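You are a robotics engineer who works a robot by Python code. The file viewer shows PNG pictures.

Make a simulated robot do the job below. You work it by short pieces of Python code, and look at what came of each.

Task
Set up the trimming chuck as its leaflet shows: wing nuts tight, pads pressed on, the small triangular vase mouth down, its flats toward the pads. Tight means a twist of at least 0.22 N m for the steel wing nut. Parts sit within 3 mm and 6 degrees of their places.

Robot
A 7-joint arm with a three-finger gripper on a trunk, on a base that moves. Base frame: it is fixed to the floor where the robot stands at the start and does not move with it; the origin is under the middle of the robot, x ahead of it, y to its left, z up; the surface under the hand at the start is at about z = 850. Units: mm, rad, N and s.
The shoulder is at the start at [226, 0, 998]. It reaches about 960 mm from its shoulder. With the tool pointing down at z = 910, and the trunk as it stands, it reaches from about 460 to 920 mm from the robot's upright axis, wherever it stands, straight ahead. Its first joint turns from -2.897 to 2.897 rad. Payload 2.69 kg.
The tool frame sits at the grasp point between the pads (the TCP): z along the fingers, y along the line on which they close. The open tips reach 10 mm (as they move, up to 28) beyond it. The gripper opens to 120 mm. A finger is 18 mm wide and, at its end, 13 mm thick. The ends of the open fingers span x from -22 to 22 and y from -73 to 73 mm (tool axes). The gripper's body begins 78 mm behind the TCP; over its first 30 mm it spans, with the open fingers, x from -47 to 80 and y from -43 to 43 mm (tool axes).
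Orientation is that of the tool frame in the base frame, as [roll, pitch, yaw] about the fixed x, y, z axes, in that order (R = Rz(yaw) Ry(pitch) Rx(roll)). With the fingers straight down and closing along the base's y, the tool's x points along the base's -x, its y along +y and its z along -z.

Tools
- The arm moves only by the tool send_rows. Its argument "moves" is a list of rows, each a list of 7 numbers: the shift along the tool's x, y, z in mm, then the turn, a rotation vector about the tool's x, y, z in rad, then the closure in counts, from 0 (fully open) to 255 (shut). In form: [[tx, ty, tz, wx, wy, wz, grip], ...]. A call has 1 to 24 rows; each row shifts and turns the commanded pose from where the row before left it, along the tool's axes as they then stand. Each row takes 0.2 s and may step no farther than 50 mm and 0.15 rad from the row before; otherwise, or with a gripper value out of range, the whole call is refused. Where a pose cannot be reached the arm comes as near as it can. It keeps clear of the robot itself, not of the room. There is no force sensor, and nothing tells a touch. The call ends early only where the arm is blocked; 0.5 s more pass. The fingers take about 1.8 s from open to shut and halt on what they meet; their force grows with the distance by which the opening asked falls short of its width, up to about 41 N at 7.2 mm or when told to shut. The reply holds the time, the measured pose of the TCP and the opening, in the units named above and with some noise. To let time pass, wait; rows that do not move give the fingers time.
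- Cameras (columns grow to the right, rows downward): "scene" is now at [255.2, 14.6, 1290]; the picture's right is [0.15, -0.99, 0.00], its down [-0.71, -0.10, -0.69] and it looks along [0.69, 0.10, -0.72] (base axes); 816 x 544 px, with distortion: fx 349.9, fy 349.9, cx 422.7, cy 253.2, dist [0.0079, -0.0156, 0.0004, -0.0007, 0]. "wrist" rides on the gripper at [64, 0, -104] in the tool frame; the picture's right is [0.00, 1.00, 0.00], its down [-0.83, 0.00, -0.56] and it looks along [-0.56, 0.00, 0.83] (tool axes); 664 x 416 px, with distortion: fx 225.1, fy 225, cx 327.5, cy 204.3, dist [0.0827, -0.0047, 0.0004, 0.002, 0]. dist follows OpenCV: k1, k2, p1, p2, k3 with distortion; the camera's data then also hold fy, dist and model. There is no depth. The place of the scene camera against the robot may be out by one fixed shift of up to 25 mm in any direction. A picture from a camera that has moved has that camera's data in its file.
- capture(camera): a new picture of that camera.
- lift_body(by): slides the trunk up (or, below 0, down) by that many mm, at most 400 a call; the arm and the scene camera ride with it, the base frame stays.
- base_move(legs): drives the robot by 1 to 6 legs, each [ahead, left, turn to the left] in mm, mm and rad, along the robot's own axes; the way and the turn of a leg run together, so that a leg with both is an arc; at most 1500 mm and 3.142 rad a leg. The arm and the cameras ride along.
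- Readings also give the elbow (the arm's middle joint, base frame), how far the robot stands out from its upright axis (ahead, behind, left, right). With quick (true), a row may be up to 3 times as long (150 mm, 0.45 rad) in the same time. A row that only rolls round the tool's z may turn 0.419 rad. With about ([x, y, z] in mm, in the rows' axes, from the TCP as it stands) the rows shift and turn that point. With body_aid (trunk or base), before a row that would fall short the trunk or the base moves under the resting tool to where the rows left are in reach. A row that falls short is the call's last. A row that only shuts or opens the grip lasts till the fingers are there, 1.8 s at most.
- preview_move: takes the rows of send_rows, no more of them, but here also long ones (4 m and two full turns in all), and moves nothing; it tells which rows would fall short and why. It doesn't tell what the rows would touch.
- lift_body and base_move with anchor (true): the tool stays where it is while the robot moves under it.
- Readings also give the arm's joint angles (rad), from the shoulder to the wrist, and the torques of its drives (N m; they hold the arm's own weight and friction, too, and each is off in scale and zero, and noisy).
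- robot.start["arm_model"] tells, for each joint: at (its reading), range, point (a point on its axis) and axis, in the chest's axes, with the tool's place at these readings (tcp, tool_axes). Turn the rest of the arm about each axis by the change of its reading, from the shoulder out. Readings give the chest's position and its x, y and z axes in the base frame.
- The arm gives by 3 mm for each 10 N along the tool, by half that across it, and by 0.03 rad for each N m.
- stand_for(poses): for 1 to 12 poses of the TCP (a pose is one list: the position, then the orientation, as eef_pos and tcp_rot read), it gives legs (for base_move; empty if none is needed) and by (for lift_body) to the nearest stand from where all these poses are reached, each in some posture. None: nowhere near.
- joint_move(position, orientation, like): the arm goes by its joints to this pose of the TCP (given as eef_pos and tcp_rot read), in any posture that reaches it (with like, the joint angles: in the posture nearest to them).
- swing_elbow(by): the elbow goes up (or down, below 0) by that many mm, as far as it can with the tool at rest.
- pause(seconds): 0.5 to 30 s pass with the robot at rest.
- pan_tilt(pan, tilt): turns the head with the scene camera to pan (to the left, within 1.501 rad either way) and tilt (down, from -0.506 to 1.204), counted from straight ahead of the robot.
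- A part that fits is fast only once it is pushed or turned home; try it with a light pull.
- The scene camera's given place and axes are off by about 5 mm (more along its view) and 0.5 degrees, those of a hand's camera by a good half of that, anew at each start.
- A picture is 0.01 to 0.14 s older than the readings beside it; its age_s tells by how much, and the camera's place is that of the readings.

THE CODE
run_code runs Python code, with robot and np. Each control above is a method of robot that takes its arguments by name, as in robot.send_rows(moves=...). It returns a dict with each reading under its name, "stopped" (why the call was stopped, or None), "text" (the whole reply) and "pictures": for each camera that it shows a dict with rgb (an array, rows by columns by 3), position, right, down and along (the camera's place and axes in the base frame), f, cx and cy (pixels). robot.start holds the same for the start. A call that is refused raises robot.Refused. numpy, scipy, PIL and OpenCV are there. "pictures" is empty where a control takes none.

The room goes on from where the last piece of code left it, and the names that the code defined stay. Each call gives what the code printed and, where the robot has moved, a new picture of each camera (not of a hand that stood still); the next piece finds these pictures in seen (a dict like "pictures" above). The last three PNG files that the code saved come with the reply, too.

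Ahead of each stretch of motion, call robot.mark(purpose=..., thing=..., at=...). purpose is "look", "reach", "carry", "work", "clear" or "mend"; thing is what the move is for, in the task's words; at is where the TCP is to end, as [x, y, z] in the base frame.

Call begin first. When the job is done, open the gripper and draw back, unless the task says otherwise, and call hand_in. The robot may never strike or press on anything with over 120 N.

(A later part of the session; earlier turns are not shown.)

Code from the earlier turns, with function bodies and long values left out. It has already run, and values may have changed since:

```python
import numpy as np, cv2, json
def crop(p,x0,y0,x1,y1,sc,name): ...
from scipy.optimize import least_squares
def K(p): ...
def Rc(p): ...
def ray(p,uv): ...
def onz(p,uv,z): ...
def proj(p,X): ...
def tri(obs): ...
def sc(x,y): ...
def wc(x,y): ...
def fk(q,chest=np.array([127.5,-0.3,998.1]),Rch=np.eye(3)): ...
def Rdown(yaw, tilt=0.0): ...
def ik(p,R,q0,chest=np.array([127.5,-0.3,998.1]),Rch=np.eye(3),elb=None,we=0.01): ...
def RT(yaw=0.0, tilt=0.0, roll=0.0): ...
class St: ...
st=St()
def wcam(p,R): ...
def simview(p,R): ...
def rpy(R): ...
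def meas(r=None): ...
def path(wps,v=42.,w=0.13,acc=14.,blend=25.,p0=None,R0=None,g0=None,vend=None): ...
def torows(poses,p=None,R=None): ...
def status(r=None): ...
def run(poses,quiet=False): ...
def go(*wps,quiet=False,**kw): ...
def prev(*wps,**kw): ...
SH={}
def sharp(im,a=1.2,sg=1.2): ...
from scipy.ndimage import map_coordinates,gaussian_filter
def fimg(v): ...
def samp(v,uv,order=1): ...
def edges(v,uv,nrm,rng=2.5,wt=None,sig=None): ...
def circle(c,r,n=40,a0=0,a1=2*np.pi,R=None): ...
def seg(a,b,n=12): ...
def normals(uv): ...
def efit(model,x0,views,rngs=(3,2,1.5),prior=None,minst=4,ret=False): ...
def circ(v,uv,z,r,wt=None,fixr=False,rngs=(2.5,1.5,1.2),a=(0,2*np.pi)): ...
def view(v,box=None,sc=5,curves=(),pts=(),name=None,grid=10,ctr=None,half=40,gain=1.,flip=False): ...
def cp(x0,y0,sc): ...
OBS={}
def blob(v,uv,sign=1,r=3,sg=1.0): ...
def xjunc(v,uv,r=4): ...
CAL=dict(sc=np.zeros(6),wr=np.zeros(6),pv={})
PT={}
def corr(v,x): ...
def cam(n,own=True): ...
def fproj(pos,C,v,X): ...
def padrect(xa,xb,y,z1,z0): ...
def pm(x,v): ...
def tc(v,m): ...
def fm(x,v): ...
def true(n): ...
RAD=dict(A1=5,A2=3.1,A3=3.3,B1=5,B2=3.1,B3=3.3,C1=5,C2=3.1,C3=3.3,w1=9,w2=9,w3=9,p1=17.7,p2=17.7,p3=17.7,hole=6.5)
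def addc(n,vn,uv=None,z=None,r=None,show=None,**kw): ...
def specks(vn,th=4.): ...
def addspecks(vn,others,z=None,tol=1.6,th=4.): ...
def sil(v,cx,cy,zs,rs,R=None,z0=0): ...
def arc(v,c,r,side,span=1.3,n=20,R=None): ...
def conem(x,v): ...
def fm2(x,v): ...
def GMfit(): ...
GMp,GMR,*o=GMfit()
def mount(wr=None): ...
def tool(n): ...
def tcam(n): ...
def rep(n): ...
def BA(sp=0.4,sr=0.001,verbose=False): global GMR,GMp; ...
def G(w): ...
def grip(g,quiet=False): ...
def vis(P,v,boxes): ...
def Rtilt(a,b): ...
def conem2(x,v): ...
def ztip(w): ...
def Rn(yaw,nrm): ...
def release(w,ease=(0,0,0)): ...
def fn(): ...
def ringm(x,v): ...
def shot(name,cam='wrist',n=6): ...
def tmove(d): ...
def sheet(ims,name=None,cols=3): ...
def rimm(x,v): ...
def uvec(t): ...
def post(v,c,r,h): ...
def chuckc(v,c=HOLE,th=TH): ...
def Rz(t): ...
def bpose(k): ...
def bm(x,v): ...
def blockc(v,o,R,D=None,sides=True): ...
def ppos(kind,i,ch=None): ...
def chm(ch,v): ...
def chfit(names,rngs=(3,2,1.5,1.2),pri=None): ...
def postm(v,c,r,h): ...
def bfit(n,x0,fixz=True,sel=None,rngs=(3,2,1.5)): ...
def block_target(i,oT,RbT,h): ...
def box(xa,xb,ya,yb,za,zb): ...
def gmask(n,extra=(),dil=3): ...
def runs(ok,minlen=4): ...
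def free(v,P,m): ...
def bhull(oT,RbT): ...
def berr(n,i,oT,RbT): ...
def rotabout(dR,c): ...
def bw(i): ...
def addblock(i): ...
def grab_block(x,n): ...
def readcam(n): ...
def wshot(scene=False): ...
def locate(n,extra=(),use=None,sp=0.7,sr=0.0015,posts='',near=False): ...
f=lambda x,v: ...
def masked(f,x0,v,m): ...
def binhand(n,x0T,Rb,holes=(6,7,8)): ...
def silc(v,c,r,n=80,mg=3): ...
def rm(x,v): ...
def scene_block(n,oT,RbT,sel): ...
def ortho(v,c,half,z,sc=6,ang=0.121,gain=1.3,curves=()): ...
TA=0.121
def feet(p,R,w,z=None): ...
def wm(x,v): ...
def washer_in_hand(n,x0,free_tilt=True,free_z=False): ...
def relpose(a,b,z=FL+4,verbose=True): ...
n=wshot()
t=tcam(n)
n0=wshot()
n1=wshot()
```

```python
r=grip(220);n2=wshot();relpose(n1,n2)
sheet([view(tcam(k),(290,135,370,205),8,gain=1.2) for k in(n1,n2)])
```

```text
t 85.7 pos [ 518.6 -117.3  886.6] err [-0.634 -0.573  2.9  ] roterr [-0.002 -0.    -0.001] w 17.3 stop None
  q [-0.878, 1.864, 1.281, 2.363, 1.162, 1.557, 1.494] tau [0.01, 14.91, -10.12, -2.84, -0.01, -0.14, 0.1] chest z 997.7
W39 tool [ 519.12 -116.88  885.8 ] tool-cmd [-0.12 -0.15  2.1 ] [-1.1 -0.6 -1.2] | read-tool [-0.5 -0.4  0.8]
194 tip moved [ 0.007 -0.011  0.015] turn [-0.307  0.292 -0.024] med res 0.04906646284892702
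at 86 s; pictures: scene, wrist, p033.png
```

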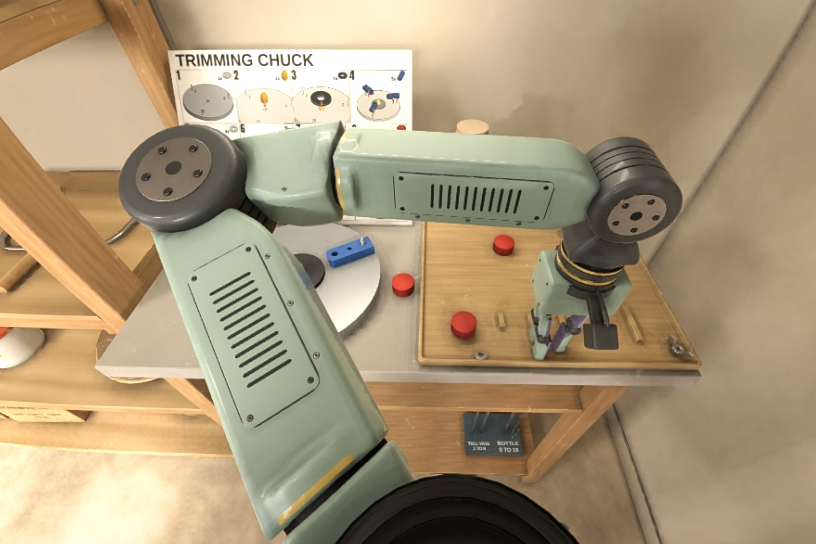

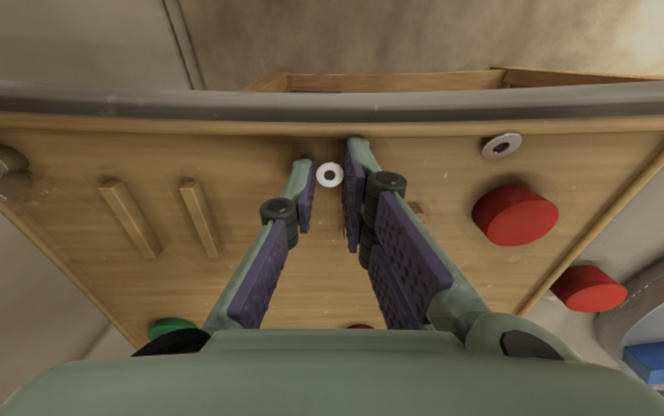

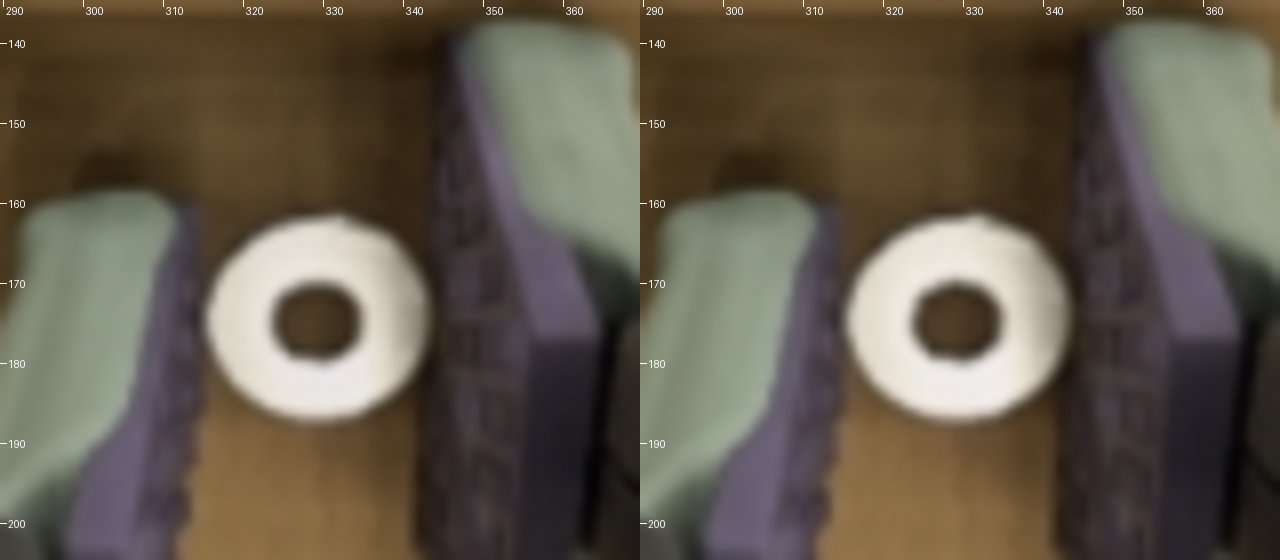

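```python
r=run([(st.p.copy(),st.R.copy(),221)]*3);n3=wshot();relpose(n2,n3)
sheet([view(tcam(k),(290,135,370,205),8,gain=1.2) for k in(n2,n3)])
```

```text
t 86.5 pos [ 518.7 -117.8  887. ] err [-0.534 -1.073  3.3  ] roterr [-0.003 -0.    -0.001] w 16.4 stop None
  q [-0.876, 1.864, 1.279, 2.363, 1.162, 1.557, 1.494] tau [0.14, 15.72, -9.56, -2.55, -0.14, -0.1, 0.05] chest z 997.8
W40 tool [ 519.19 -117.39  886.22] tool-cmd [-0.04 -0.66  2.52] [-1.7 -0.9 -1. ] | read-tool [-0.5 -0.4  0.8]
200 tip moved [ 0.064 -0.569  0.279] turn [-0.21  -1.072  0.47 ] med res 0.11944979342062112
at 87 s; pictures: scene, wrist, p034.png
```

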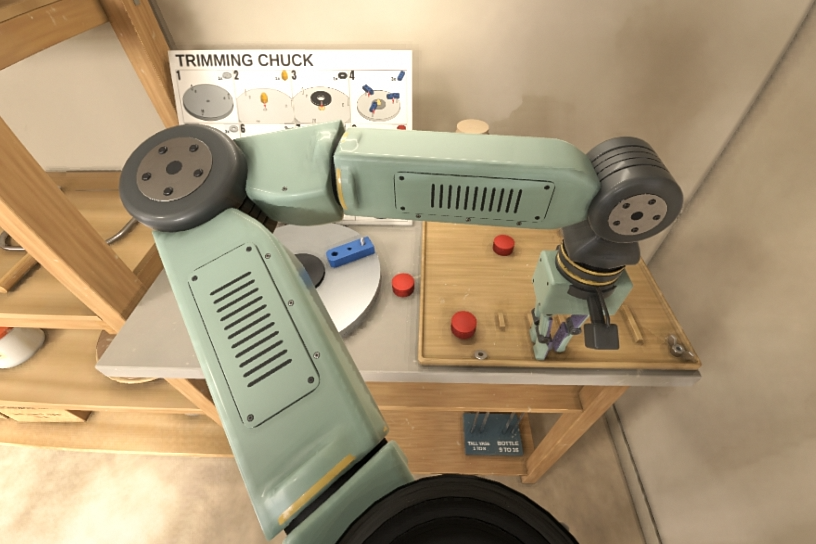

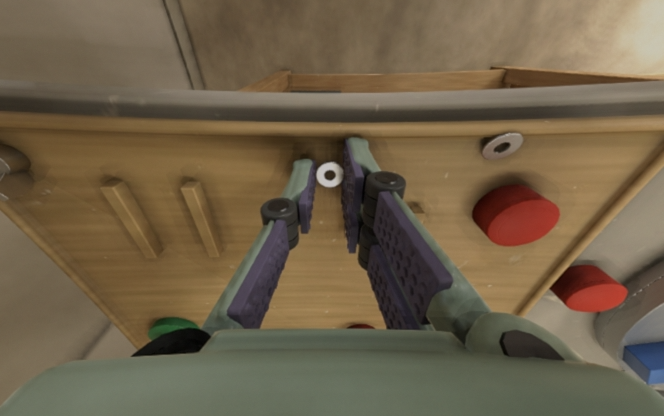

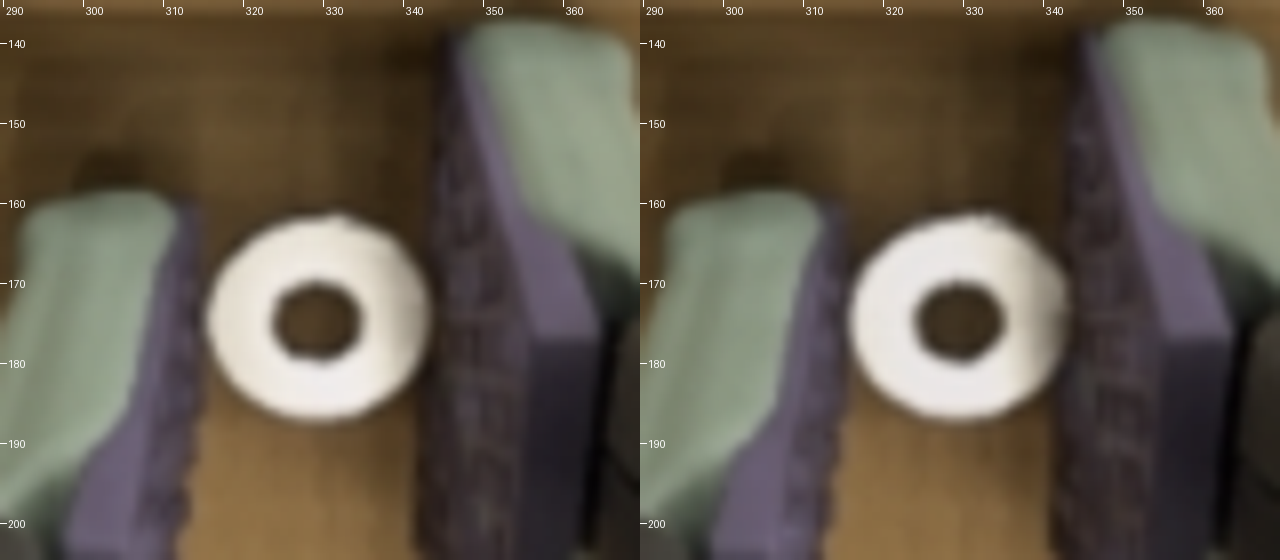

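```python
r=go((st.p+[0,0,8.2],None,None,3),acc=3)
n=wshot();t=tcam(n)
sheet([view(t,(290,135,370,205),8,gain=1.2)])
```

```text
t 87.7 pos [ 518.9 -117.4  893.3] err [-0.334 -0.673  1.4  ] roterr [-0.003 -0.    -0.001] w 16.2 stop None
  q [-0.88, 1.869, 1.262, 2.354, 1.147, 1.567, 1.499] tau [0.19, 16.55, -10.44, -3.02, 0.0, 0.0, 0.08] chest z 997.7
W41 tool [ 519.28 -117.28  892.96] tool-cmd [ 0.05 -0.56  1.06] [-1.7 -0.9 -0.1] | read-tool [-0.4 -0.1  0.3]
at 88 s; pictures: scene, wrist, p035.png
```

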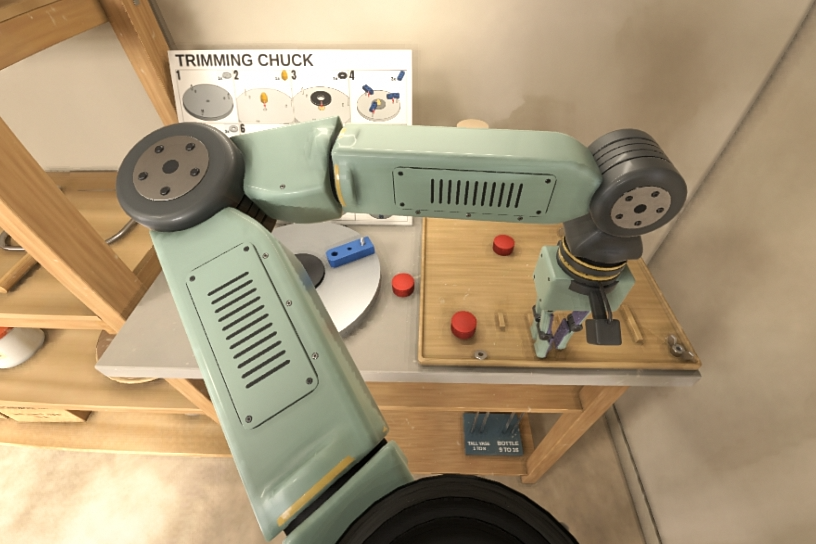

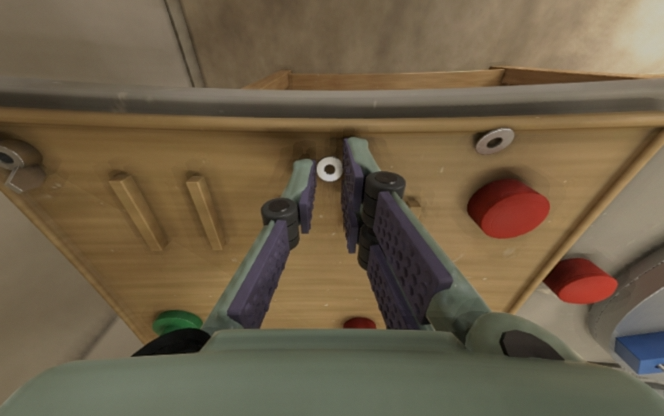

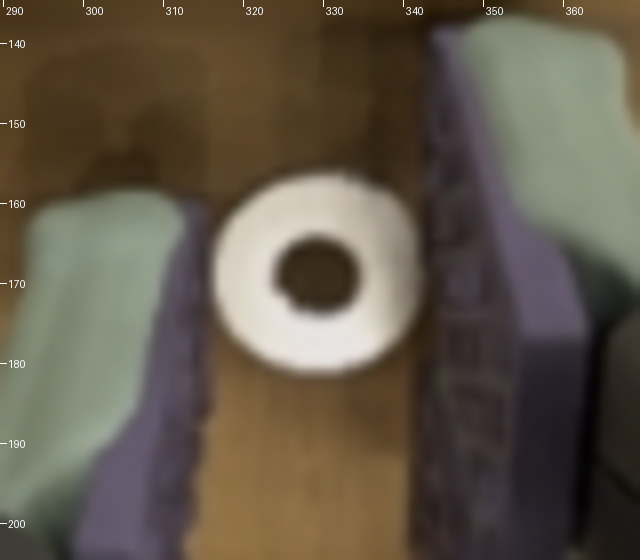

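```python
FL=857.8
v=cam(n);u,x,rms=circ(v,proj(tcam(n),[0,0.5,34]),FL+1.6,8.6);print(x,rms);W2P=np.r_[x[:2],FL+1.6]
p,R=tool(n);off=p-st.p
Rg=RT(TA-0.785);pg=np.r_[W2P[:2],st.p[2]]-Rg@[6.75,0,0]-off*[1,1,0]
robot.mark(purpose='mend',thing='washer',at=[pg[0],pg[1],885.6])
r=go((st.p+[0,0,8],None,G(21)),(pg+[0,0,9],Rg,G(24)),(pg+[0,0,5],Rg),blend=5,acc=10)
n=wshot();v=cam(n);p,R=tool(n)
u,x,rms=circ(v,proj(v,W2P),FL+1.6,8.6);wT=(np.r_[x[:2],FL+1.6]-p)@R;print(x,rms,wT)
sheet([ortho(v,W2P,(45,50),FL,7,curves=feet(p,R,24))])
```

```text
[ 519.051 -116.741    8.512] 0.19408137221561428
t 90.3 pos [ 524.2 -120.8  897.2] err [-0.121 -0.456  0.3  ] roterr [-0.005  0.003  0.   ] w 24.1 stop None
  q [-0.817, 1.733, 1.208, 2.33, 1.197, 1.71, 2.234] tau [-0.18, 16.73, -10.77, -2.45, 0.03, 0.0, 0.06] chest z 997.7
W42 tool [ 524.14 -120.4   897.26] tool-cmd [-0.18 -0.06  0.36] [-4.5  2.2  0.5] | read-tool [ 0.1 -0.4 -0.1]
[ 518.944 -115.762    8.777] 0.3240156665201928 [ 6.99   0.643 37.845]
at 90 s; pictures: scene, wrist, p036.png
```

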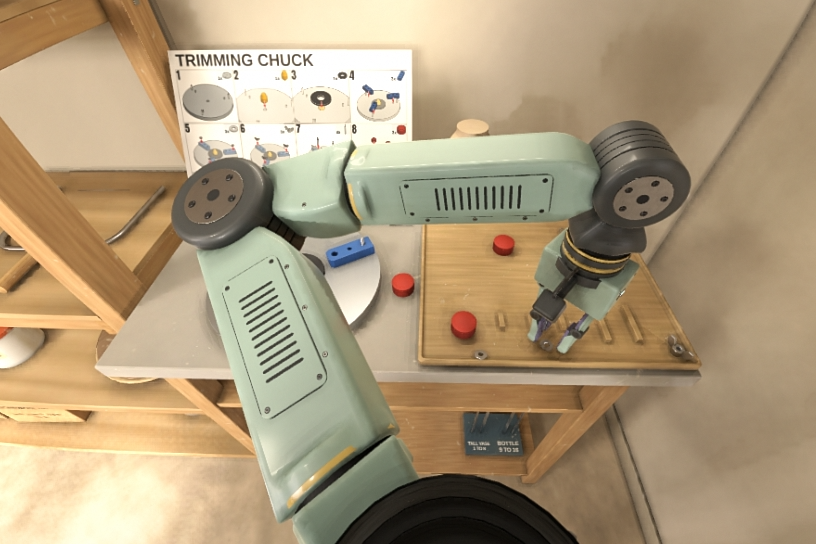

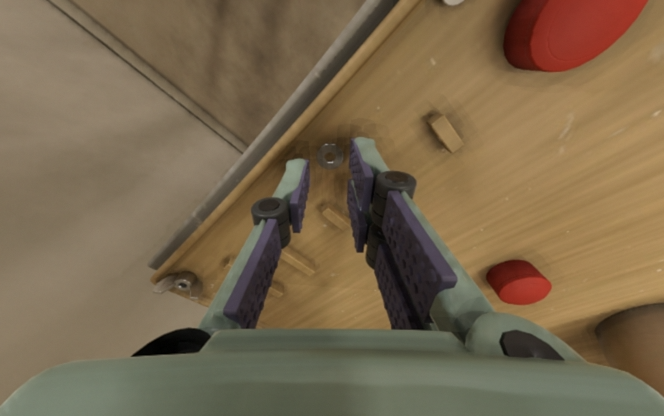

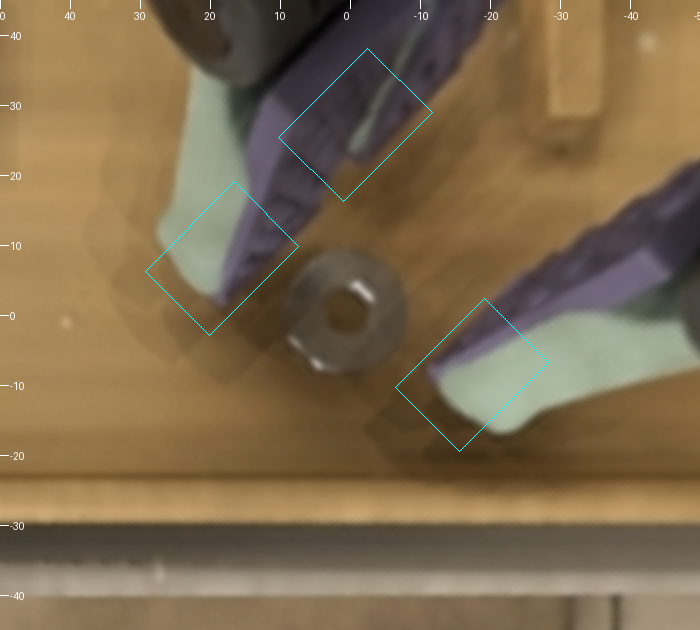

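```python
pg=tmove([0.3,0.5,0]);pg[2]=883.8
r=go((pg,None,None,5),acc=4,quiet=True)
n0=wshot();v=cam(n0);p,R=tool(n0);u,x,rms=circ(v,proj(v,W2P),FL+1.6,8.8);print(x,rms,(np.r_[x[:2],FL+1.6]-p)@R)
r=grip(220);n1=wshot();relpose(n0,n1)
sheet([view(tcam(k),(290,125,370,195),8,gain=1.6) for k in(n0,n1)])
```

```text
W43 tool [ 524.91 -120.68  886.26] tool-cmd [ 0.52 -0.91  2.46] [-4.4  0.8  0.6] | read-tool [-1.  -0.5  0.9]
[ 519.954 -115.959    8.727] 0.3252171293161632 [ 6.871  0.771 26.845]
t 92.0 pos [ 524.  -120.1  886.2] err [-0.393 -0.334  2.4  ] roterr [-0.002 -0.001  0.001] w 17.0 stop None
  q [-0.819, 1.721, 1.236, 2.344, 1.227, 1.698, 2.232] tau [-0.08, 16.91, -9.62, -2.29, -0.29, 0.05, 0.12] chest z 997.8
W44 tool [ 524.14 -119.39  886.4 ] tool-cmd [-0.26  0.38  2.6 ] [-1.8 -0.5  0.2] | read-tool [-0.1 -0.7 -0.2]
200 tip moved [0.215 0.867 0.141] turn [ 2.774 -1.159 -0.77 ] med res 0.1523928796009244
at 92 s; pictures: scene, wrist, p037.png
```

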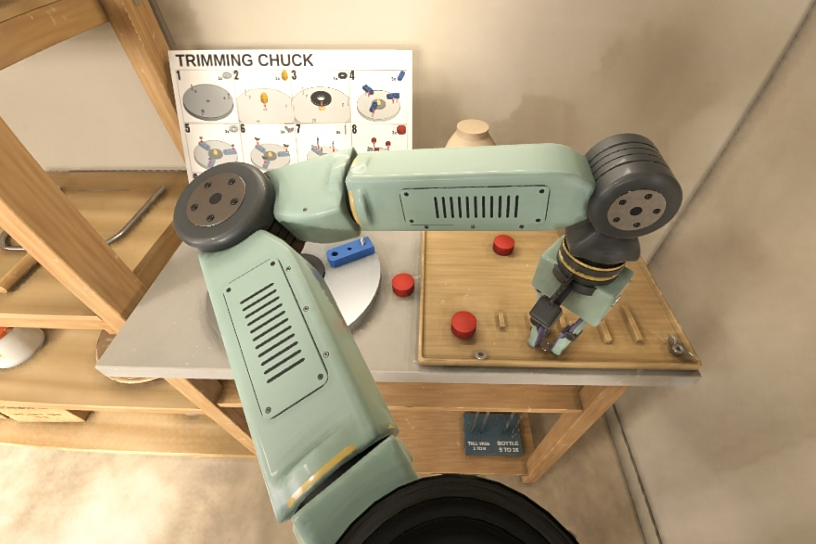

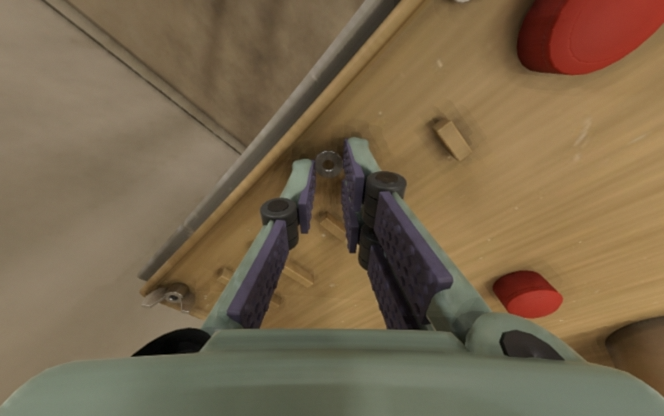

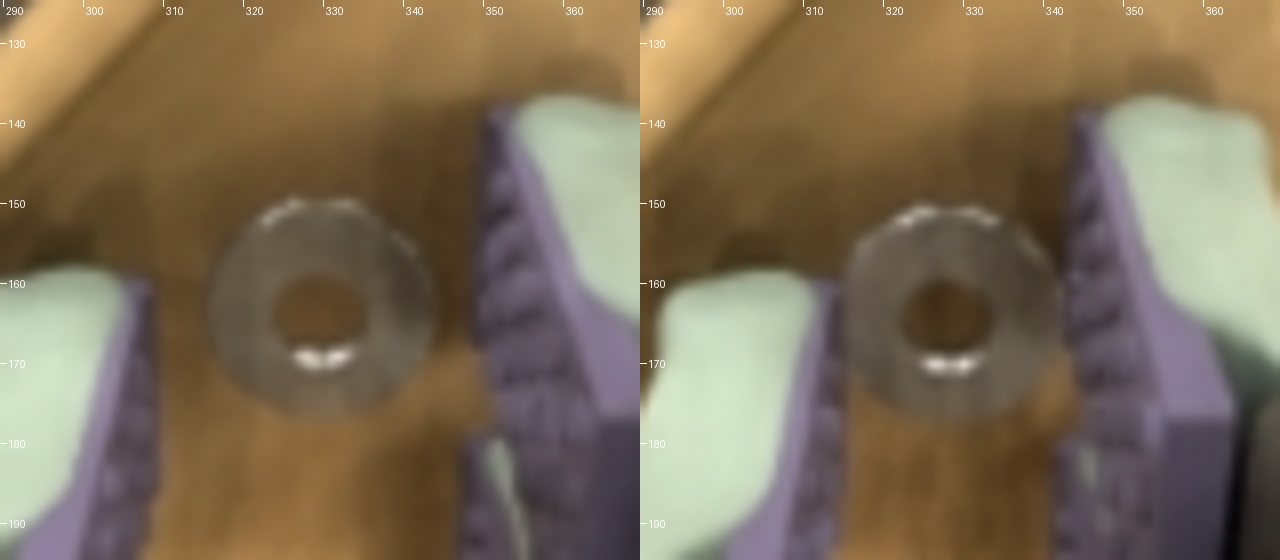

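```python
r=go((st.p+[0,0,7],None,None,3),acc=3)
n=wshot();t=tcam(n)
sheet([view(t,(290,125,370,195),8,gain=1.6)])
```

```text
t 93.0 pos [ 525.1 -120.9  892.7] err [ 0.707 -1.134  1.9  ] roterr [-0.002 -0.001  0.001] w 15.8 stop None
  q [-0.817, 1.728, 1.22, 2.337, 1.211, 1.705, 2.231] tau [-0.42, 17.34, -11.07, -2.63, -0.13, 0.13, 0.11] chest z 997.7
W45 tool [ 525.48 -120.81  892.34] tool-cmd [ 1.09 -1.05  1.54] [-1.8 -1.2  0.7] | read-tool [-0.4 -0.1  0.4]
at 93 s; pictures: scene, wrist, p038.png
```

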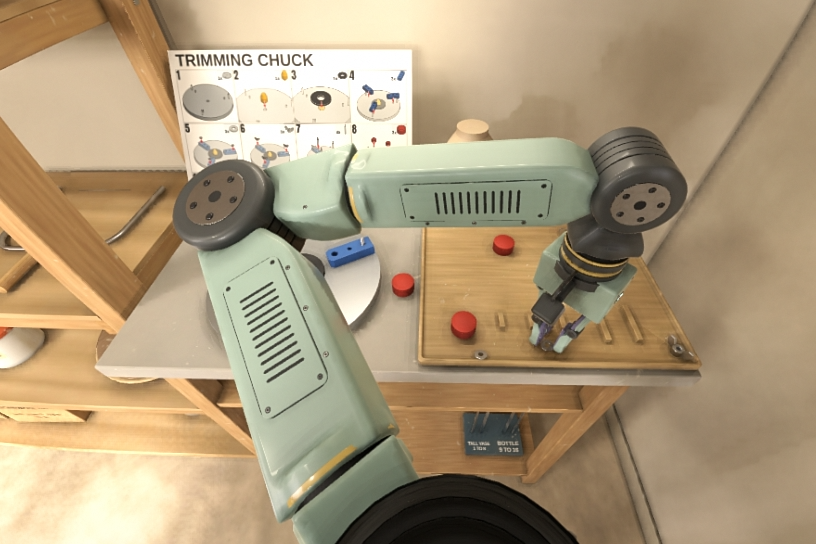

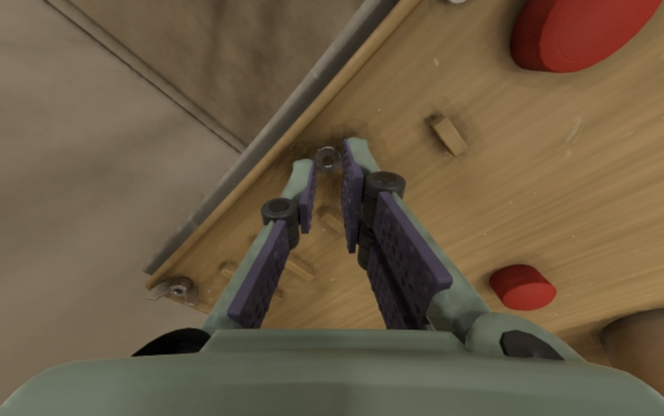

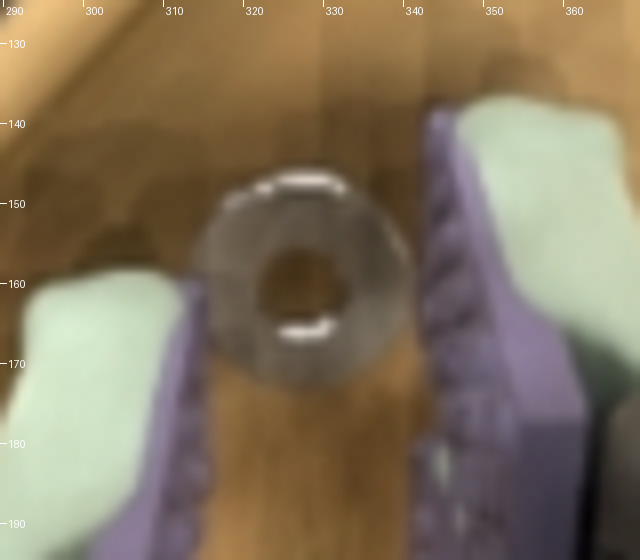

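```python
r=grip(G(22),True)
pg=tmove([-0.2,-0.6,0]);pg[2]=885.0
r=go((pg,None,None,5),acc=4,quiet=True);n0=wshot();status()
r=go((pg-[0,0,9],None,None,4),acc=4);n1=wshot();relpose(n0,n1)
sheet([view(tcam(k),(285,125,375,260),6,gain=1.6) for k in(n0,n1)])
```

```text
W46 tool [ 524.15 -120.36  885.47] tool-cmd [-0.03  0.    0.47] [-2.  -0.7  1.3] | read-tool [-0.3 -1.2  0.4]
t 94.3 pos [ 523.9 -121.6  885.9] err [-0.281 -1.239  0.9  ] roterr [-0.002 -0.001  0.001] w 21.9 stop None
  q [-0.817, 1.721, 1.236, 2.346, 1.227, 1.696, 2.229] tau [0.06, 16.24, -10.0, -2.28, 0.06, -0.06, 0.04] chest z 997.7
t 95.1 pos [ 523.9 -121.6  885.8] err [-0.281 -1.239  9.8  ] roterr [-0.001 -0.003 -0.002] w 21.9 stop None
  q [-0.815, 1.719, 1.239, 2.344, 1.232, 1.696, 2.229] tau [0.32, 13.02, -1.25, -0.71, 0.13, -0.26, 0.04] chest z 998.6
W47 tool [ 524.5  -121.18  885.52] tool-cmd [ 0.32 -0.82  9.52] [-0.5 -3.4 -0.7] | read-tool [-0.6 -0.4  0.3]
200 tip moved [ 0.028  0.03  -0.057] turn [ 1.463 -2.609  0.212] med res 0.09393036606741134
at 95 s; pictures: scene, wrist, p039.png
```

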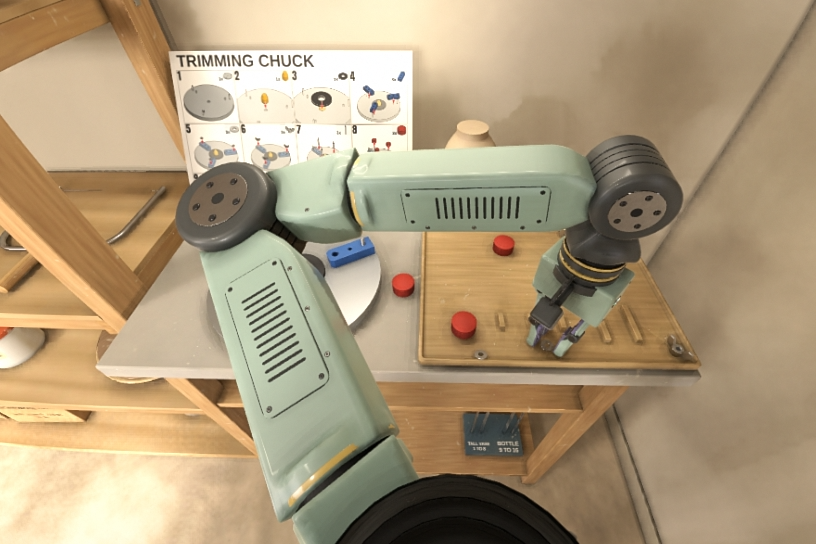

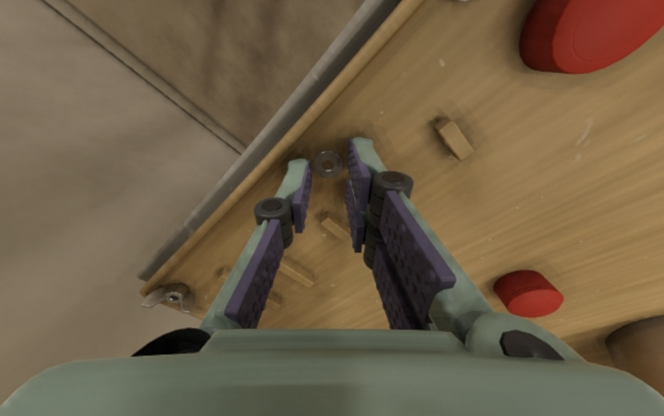

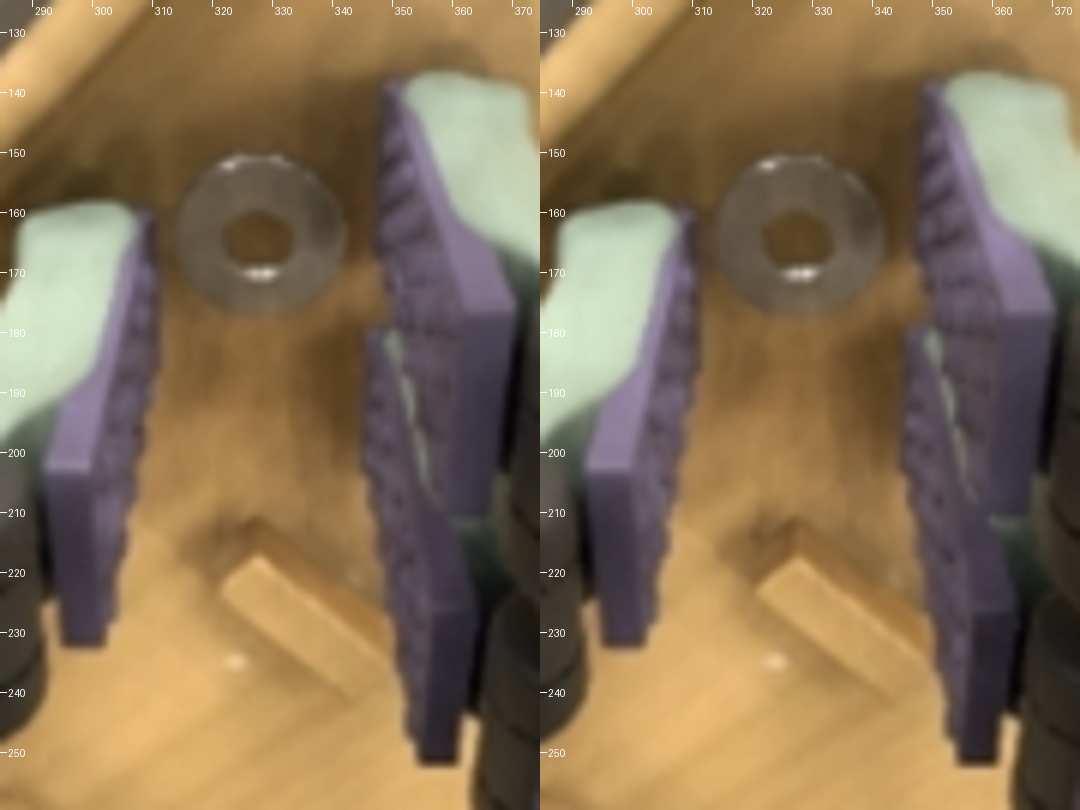

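```python
r=go((st.p+[0,0,7.6],None,None,5),acc=5,quiet=True);n0=wshot()
r=run([(st.p.copy(),st.R.copy(),218)]*2);n1=wshot();relpose(n0,n1)
sheet([view(tcam(k),(290,125,370,195),8,gain=1.6) for k in(n0,n1)])
```

```text
W48 tool [ 524.57 -119.99  885.42] tool-cmd [0.39 0.37 1.82] [-0.3 -1.  -0.5] | read-tool [-0.6 -1.6  0.5]
t 96.7 pos [ 524.1 -121.6  886.3] err [-0.081 -1.239  2.7  ] roterr [-0.001  0.001  0.   ] w 16.8 stop None
  q [-0.817, 1.721, 1.236, 2.344, 1.227, 1.7, 2.231] tau [-0.02, 15.52, -8.41, -1.9, -0.08, 0.11, 0.1] chest z 997.8
W49 tool [ 524.63 -119.97  885.83] tool-cmd [0.45 0.39 2.23] [-0.8  0.5  0.4] | read-tool [-0.5 -1.6  0.5]
200 tip moved [0.061 0.054 0.32 ] turn [-1.388  1.013 -0.966] med res 0.11190187914780836
at 97 s; pictures: scene, wrist, p040.png
```

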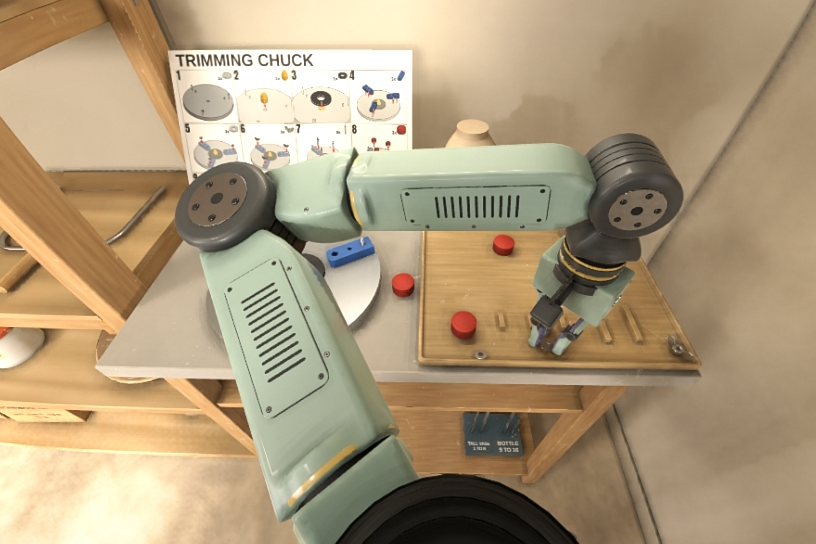

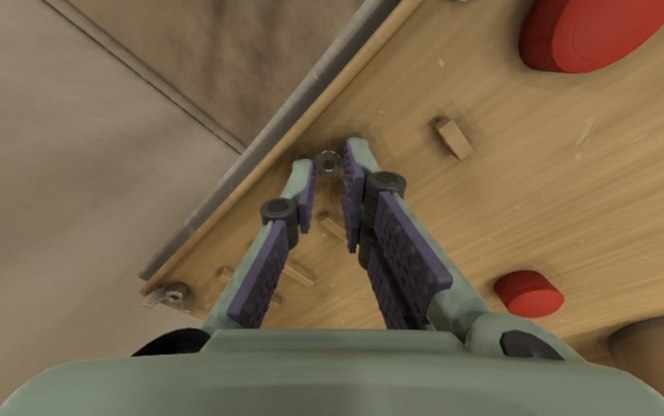

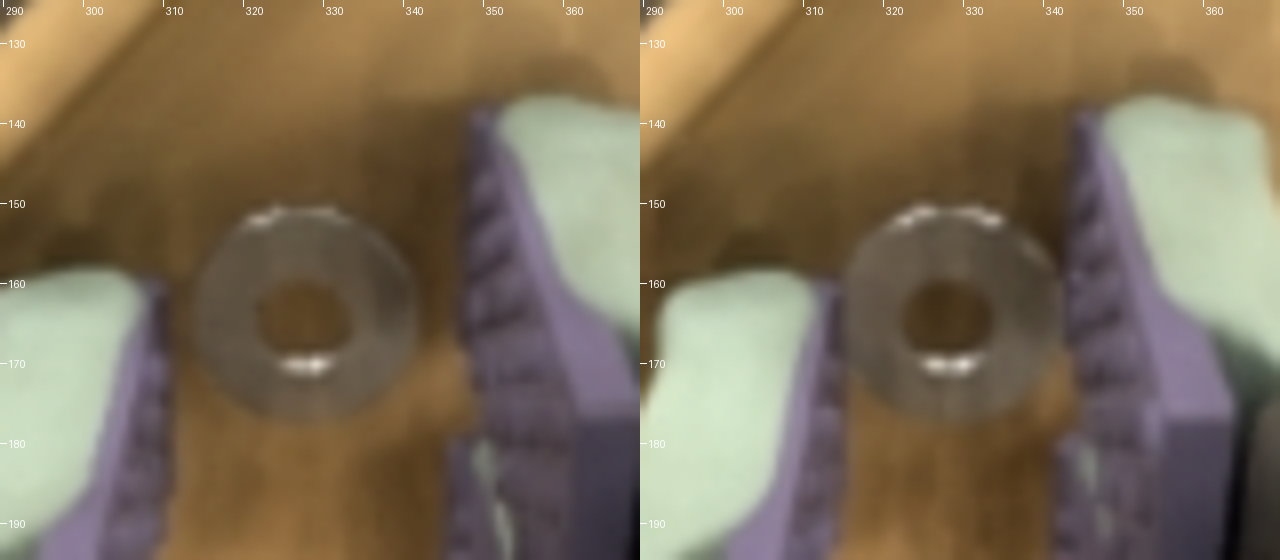

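```python
# relocate the views near the front rim on the tray's specks and pads, then fit the rim's section
FV=['W10','W11','W30','W31','W33','W42','W45']
for k in ['W30','W31','W33','W42','W45','W15','W20','W25']:
    addspecks(k,['W10','W11','W3','W15','W20'],tol=1.5)
for k in ['W30','W31','W33']: addc('p1',k);addc('p3',k)
addc('p2','W45');addc('p2','W42');addc('p1','W25');addc('cap','W20');addc('col','W20');addc('w3','W20')
_pv=dict(CAL['pv']);_wr=CAL['wr'].copy();_sc=CAL['sc'].copy();_PT=dict(PT);_GM=(GMp,GMR)
BA(sp=0.7,sr=0.001,verbose=True);print(PT['s1'])
```

```text
W30 44 specks, 9 tied
W31 41 specks, 12 tied
W33 47 specks, 11 tied
W42 32 specks, 8 tied
W45 37 specks, 4 tied
W15 23 specks, 23 tied
W20 43 specks, 43 tied
W25 38 specks, 13 tied
p1 W30 [506.18 209.21] [-0.1 -1.1] r 17.73 rms 0.26
p3 W30 [576.71 281.25] [-1.7 -0.9] r 17.88 rms 0.45
p1 W31 [520.84 225.14] [-2.6  0.5] r 17.76 rms 0.2
p3 W31 [594.   299.02] [-4.1  0.1] r 17.82 rms 0.46
p1 W33 [513.55 218.37] [ 0.6 -0.3] r 17.82 rms 0.18
p3 W33 [585.34 290.75] [-0.9 -0.5] r 17.81 rms 0.3
p2 W45 [528.13 296.82] [-1.1  1.3] r 17.99 rms 0.52
p2 W42 [524.   291.33] [-1.2 -0.5] r 17.95 rms 0.49
p1 W25 [445.57  40.64] [ 0.9 -2.4] r 17.8 rms 0.23
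cap W20 [244.5  110.18] [ 0.2 -1.4] r 10.19 rms 0.41
col W20 [ 77.44 133.42] [-1.6 -1.2] r 6.91 rms 0.15
w3 W20 [119.85 112.82] [-2.2 -0.7] r 8.75 rms 0.22
cost 197.5 dof 381 scene [-4.112 -1.683 -9.579] [3.924 0.295 4.197]
wrist [-0.663 -0.556  2.849] [-4.283  2.086 -2.263] sd [0.268 0.357 0.431] [0.707 0.752 0.981] mount [  62.861   -1.139 -100.   ] [  62.461   -0.711 -100.055]
S2 30 [-0.01 -0.02  0.01] [ 0. -0. -0.] rms 0.2 []
S7 7 [ 0.01  0.01 -0.01] [-0.  0.  0.] rms 0.05 []
W0 24 [-0.94  0.77  0.24] [-0.5 -0.6  0.5] rms 0.18 []
W1 21 [-0.09 -0.89  0.52] [0.7 0.4 0.7] rms 0.33 [('s45', [0.7, -1.2])]
W10 26 [ 0.25 -0.37  0.71] [-0.3 -0.2  1.1] rms 0.11 []
W11 23 [-0.1  -0.16 -0.12] [1.2 0.3 0. ] rms 0.14 []
W15 15 [ 0.11  0.31 -0.08] [ 0.3 -0.1 -0.1] rms 0.17 []
W2 4 [ 0.01 -0.14 -0.02] [ 0.1 -0.   0.1] rms 0.21 []
W20 16 [0.58 0.03 0.61] [ 0.1  0.6 -0.4] rms 0.25 [('s72', [-1.0, 0.1])]
W25 14 [-0.52  0.17 -0.26] [-0.2 -0.5 -0.3] rms 0.13 []
W3 27 [ 0.57  0.65 -0.77] [-0.4  0.5  0.4] rms 0.26 [('s49', [1.3, 0.0]), ('s58', [0.1, 1.1])]
W30 11 [ 0.03  0.59 -0.03] [-0.6  0.1 -0.1] rms 0.1 []
W31 14 [-0.02 -0.68 -1.07] [-0.5  0.6 -1.4] rms 0.72 [('s40', [-3.7, 0.7])]
W33 13 [0.03 0.01 0.14] [-0.1 -0.  -0.1] rms 0.31 [('s40', [1.4, -0.4])]
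W4 2 [-0.39 -0.15  0.16] [ 0.  -0.2 -0.1] rms 0.09 []
W42 9 [0.32 0.79 0.2 ] [-0.3 -0.7  0.6] rms 0.08 []
W45 5 [ 0.23 -0.37 -0.58] [ 0.1 -0.5 -0.8] rms 0.32 []
W7 2 [0.67 0.06 0.82] [-0.1  0.5 -0.1] rms 0.11 []
A1 [599.68 -27.87 874.28] [0.32 0.31 0.59]
A2 [620.34 -13.25 874.3 ] [0.38 0.35 0.59]
A3 [640.13   0.68 874.27] [0.4  0.35 0.59]
B1 [643.16 -97.51 874.29] [0.31 0.3  0.59]
B2 [ 646.33 -122.69  874.26] [0.38 0.36 0.59]
B3 [ 649.09 -146.51  874.28] [0.38 0.36 0.59]
C1 [ 655.19 -198.79  874.27] [0.32 0.3  0.6 ]
C2 [ 658.25 -224.05  874.27] [0.34 0.31 0.6 ]
C3 [ 661.28 -247.8   874.28] [0.37 0.34 0.6 ]
w2 [ 520.51 -117.93  858.35] [0.32 0.36 0.68]
w3 [ 803.97 -227.63  857.83] [0.6  0.48 0.81]
hole [581.63 271.74 870.28] [0.7  0.67 1.  ]
p1 [531.36   0.97 875.13] [0.3  0.31 0.57]
p2 [704.77 -58.46 875.16] [0.32 0.3  0.58]
p3 [597.62 101.67 867.3 ] [0.37 0.39 0.59]
L1 [769.89 326.59 936.91] [2.74 1.05 1.9 ]
L2 [782.79 226.52 936.09] [2.97 0.84 2.03]
L4 [ 825.63  231.65 1013.13] [2.46 0.87 1.29]
L5 [ 817.87  331.92 1010.46] [3.22 1.15 1.46]
cap [ 715.49 -247.25  875.9 ] [0.39 0.36 0.73]
col [ 827.03 -212.5   868.13] [0.64 0.42 0.79]
n2 [ 755.59 -174.98  865.23] [0.68 0.42 1.33]
n3 [ 892.43 -125.23  867.8 ] [1.19 1.11 2.05]
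[ 560.096 -117.132  856.989]
at 97 s; pictures: none, as the robot has not moved
```

```python
FL=857.0;O=np.array([520.5,-117.9,FL]);U=uvec(TA);V=uvec(TA+np.pi/2);Z=np.array([0,0,1.])
def T(u,v,z=0): return O+U*u+V*v+Z*z
def toT(p): d=np.asarray(p)-O;return np.array([d@U,d@V,d[2]])
for k,v0 in [('W10',20),('W11',10),('W15',20),('W30',-50),('W30',55),('W33',-50),('W0',40),('S2',40),('W42',30)]:
    v=cam(k);us=np.arange(-55,-10,0.1);P=np.array([[T(u,v0+dv) for u in us] for dv in np.linspace(-6,6,13)])
    pr=samp(v,fproj(v['position'],Rc(v),v,P)).mean(0);g=np.linalg.norm(gaussian_filter(pr,(2,0),order=(1,0)),axis=1)*10;sg=np.sign(gaussian_filter(pr.mean(1),2,order=1))
    pk=[i for i in range(1,len(g)-1) if g[i]>=g[i-1] and g[i]>g[i+1] and g[i]>7]
    print(k,'cam',toT(v['position']).round(1),[(round(us[i],1),int(g[i]*sg[i])) for i in pk])
def wm(x,v):
    R=Rtilt(x[3],x[4]);return [(circle(x[:3],x[5],40,R=R),None),(circle(x[:3],x[6],20,R=R),None)]
vs=[cam(k) for k in['W10','W11','W30','W33','W0']][:1]+[cam(k) for k in['W30','W33','W0','S2']]
x,rms=efit(wm,[490.5,-25,861.5,0,0.4,8.7,3.4],vs,(3,2,1.5,1.2),prior=[5,5,5,.3,.3,.5,.5]);W1X=x;print(x,rms,toT(x[:3]),'normal',[Rtilt(x[3],x[4])[:,2]@a_ for a_ in(U,V,Z)])
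sheet([view(v,ctr=x[:3],half=h,sc=220/h,curves=[c for c,_ in wm(x,v)],gain=1.3,grid=0) for v,h in zip(vs,(16,28,28,14))],None,4)
```

```text
W10 cam [  32.8 -105.9  188. ] [(np.float64(-34.6), -31), (np.float64(-31.2), 58), (np.float64(-28.4), -17), (np.float64(-26.1), -30), (np.float64(-23.6), 13)]
W11 cam [  35.4 -112.6  141.9] [(np.float64(-34.9), -61), (np.float64(-31.4), 53), (np.float64(-28.8), -18), (np.float64(-26.3), -32), (np.float64(-23.9), 15)]
W15 cam [125.6 -83.  173.9] [(np.float64(-45.9), 7), (np.float64(-45.4), 7), (np.float64(-31.2), -35), (np.float64(-27.0), -23), (np.float64(-23.9), 11), (np.float64(-19.7), 9)]
W30 cam [-63.1  -0.9 144.3] [(np.float64(-44.6), 51), (np.float64(-41.3), -8), (np.float64(-38.0), -37), (np.float64(-30.8), 58), (np.float64(-25.5), -18), (np.float64(-23.6), -27), (np.float64(-22.3), 7), (np.float64(-19.2), 7)]
W30 cam [-63.1  -0.9 144.3] [(np.float64(-53.7), -8), (np.float64(-52.3), 30), (np.float64(-51.4), -15), (np.float64(-49.2), 11), (np.float64(-46.5), -7), (np.float64(-45.0), 38), (np.float64(-38.0), -32), (np.float64(-37.1), -33), (np.float64(-33.9), -8), (np.float64(-31.0), 67), (np.float64(-29.5), 31), (np.float64(-26.8), -8), (np.float64(-23.7), -41), (np.float64(-22.4), 18)]
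W33 cam [-64.2  -0.7 136.2] [(np.float64(-45.0), 50), (np.float64(-41.3), -12), (np.float64(-38.1), -32), (np.float64(-30.9), 74), (np.float64(-25.4), -22), (np.float64(-23.6), -27), (np.float64(-22.1), 12), (np.float64(-19.3), 8)]
W0 cam [-98.   13.4 316.7] [(np.float64(-46.7), 23), (np.float64(-39.2), -21), (np.float64(-34.9), -16), (np.float64(-30.8), 45), (np.float64(-24.4), -22), (np.float64(-21.7), 8), (np.float64(-19.4), 7)]
S2 cam [-252.9  167.4  440.9] [(np.float64(-41.4), -38), (np.float64(-36.0), -15), (np.float64(-33.0), 26), (np.float64(-31.8), 30), (np.float64(-25.9), -9), (np.float64(-24.5), -19), (np.float64(-22.9), -24), (np.float64(-21.4), 15), (np.float64(-18.6), 11), (np.float64(-18.0), 11)]
W42 cam [-41.1  41.2 140.9] [(np.float64(-40.9), 55), (np.float64(-36.7), -40), (np.float64(-33.6), -8), (np.float64(-30.3), 97), (np.float64(-27.9), -13), (np.float64(-24.4), -40), (np.float64(-23.0), 25), (np.float64(-16.4), 7)]
[490.98  -25.136 861.322  -0.016   0.322   8.661   3.288] 0.3252746648500644 [-18.107  95.649   4.322] normal [np.float64(0.31556911759744805), np.float64(-0.02272880017581026), np.float64(0.9486303461630013)]
at 97 s; pictures: p041.png
```

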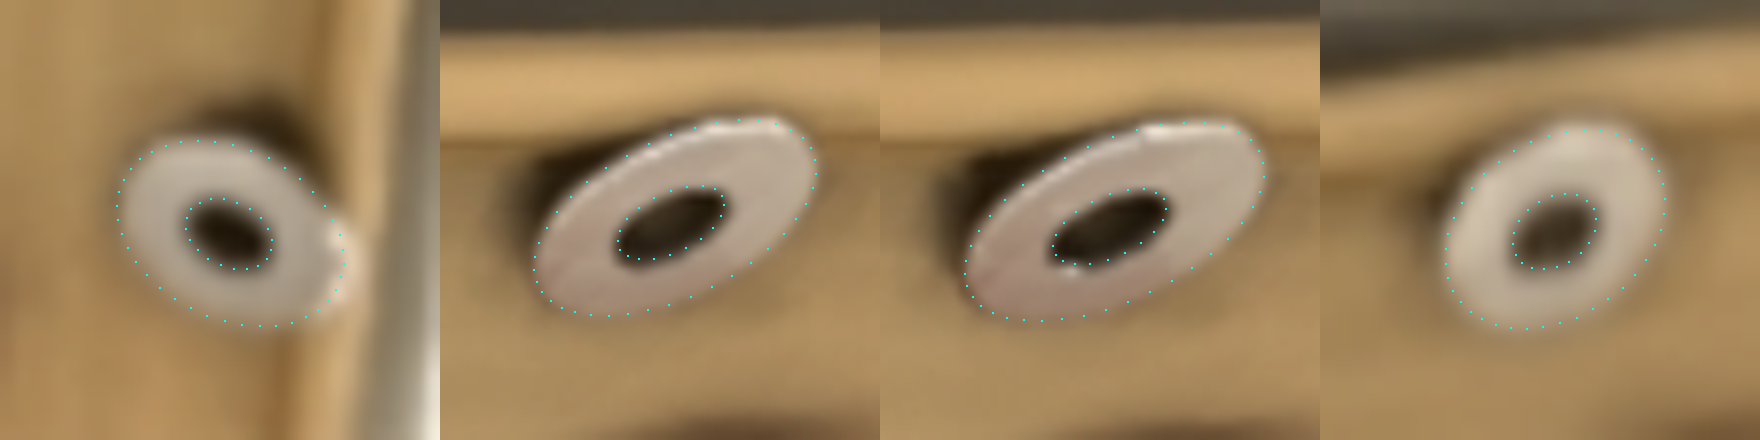

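```python
UW=-24.8
r=grip(G(24),True)
Rg=RT(TA+np.pi/2);pg=T(UW-2.7,95.6,28.6);ph=pg+[0,0,15]
robot.mark(purpose='reach',thing='washer leaning on the rim',at=pg.tolist())
wps=[(st.p+[0,0,36],None),(ph+[0,0,22],Rg,G(42)),(ph,Rg,None,14)]
prev(*wps,blend=15)
r=go(*wps,blend=15)
n=wshot();addspecks(n,[],tol=2.0);v=cam(n);p,R=tool(n)
def trayloc(n,extra=(),lm=('p1','p2','p3'),th=4.):
    """place the view on the tray's specks and pads"""
    x0=0.5*readcam(n);CAL['pv'][n]=x0;v=cam(n);v0=cam(n,False);m=gmask(n,extra);X=[];Uu=[];Sg=[]
    ks=[k for k in PT if k[0]=='s' and k in OBS and len(OBS[k])>1 and k!='s40'];P=np.array([PT[k] for k in ks]);ok=free(v,P,m)
    for Pk,o in zip(P,ok):
        if not o: continue
        u0=proj(v,Pk);u,s_=blob(v,u0,r=3)
        if u is not None and s_>th and np.linalg.norm(u-u0)<4: X.append(Pk);Uu.append(u);Sg.append(0.3)
    for k in lm:
        if free(v,circle(PT[k],RAD[k],12),m).all():
            u,x,rms=circ(v,proj(v,PT[k]),PT[k][2],RAD[k],rngs=(4,2,1.2))
            if rms<0.45: X.append(PT[k]);Uu.append(u);Sg.append(0.25)
    if X:
        X=np.array(X);Uu=np.array(Uu);Sg=np.array(Sg)[:,None]
        def res(x):
            t=((proj(corr(v0,x),X)-Uu)/Sg).ravel();return np.r_[np.sign(t)*np.sqrt(4*np.log1p(t*t/4)),(x-x0)/np.r_[[.7]*3,[.0012]*3]]
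        x=least_squares(res,x0).x;p0=tool(n)[0];CAL['pv'][n]=x
        print('trayloc',n,len(X),'pts, med res',np.median(np.abs(proj(cam(n),X)-Uu)).round(2),'shift',(tool(n)[0]-p0).round(2))
    p,R=tool(n);print('   tool in tray axes',toT(p).round(2),'tool-cmd',(p-SH[n]['cp']).round(2));return p,R
p,R=trayloc(n);v=cam(n)
x,rms=efit(wm,W1X,[v],(3,2,1.5),prior=[5,5,.01,.01,.01,.1,.1]);print(toT(x[:3]),rms)
sheet([view(v,(270,100,390,210),7,[c for c,_ in wm(x,v)]+[seg(T(UW,40),T(UW,140),100),(seg(T(UW,40,5),T(UW,140,5),100),1),(seg(T(UW-4.2,40,5),T(UW-4.2,140,5),100),1)],gain=1.4)])
```

```text
23 rows every row is in reach
t 102.4 pos [480.8 -26.1 901. ] err [-0.862  0.218  0.4  ] roterr [-0.008 -0.005  0.001] w 41.3 stop None
  q [-1.285, 1.902, 1.14, 2.51, 1.035, 1.534, 0.157] tau [-0.51, 13.49, -8.84, -3.67, 0.02, -0.07, 0.1] chest z 998.0
W50 tool [481.76 -26.3  901.27] tool-cmd [0.1  0.01 0.67] [-6.9 -5.   1.4] | read-tool [-1.   0.2 -0.3]
W50 18 specks, 5 tied
trayloc W50 9 pts, med res 0.41 shift [0.19 0.4  0.03]
   tool in tray axes [-27.16  95.98  44.3 ] tool-cmd [0.29 0.42 0.7 ]
[-17.692  95.242   4.322] 0.16340101444161179
at 102 s; pictures: scene, wrist, p042.png
```

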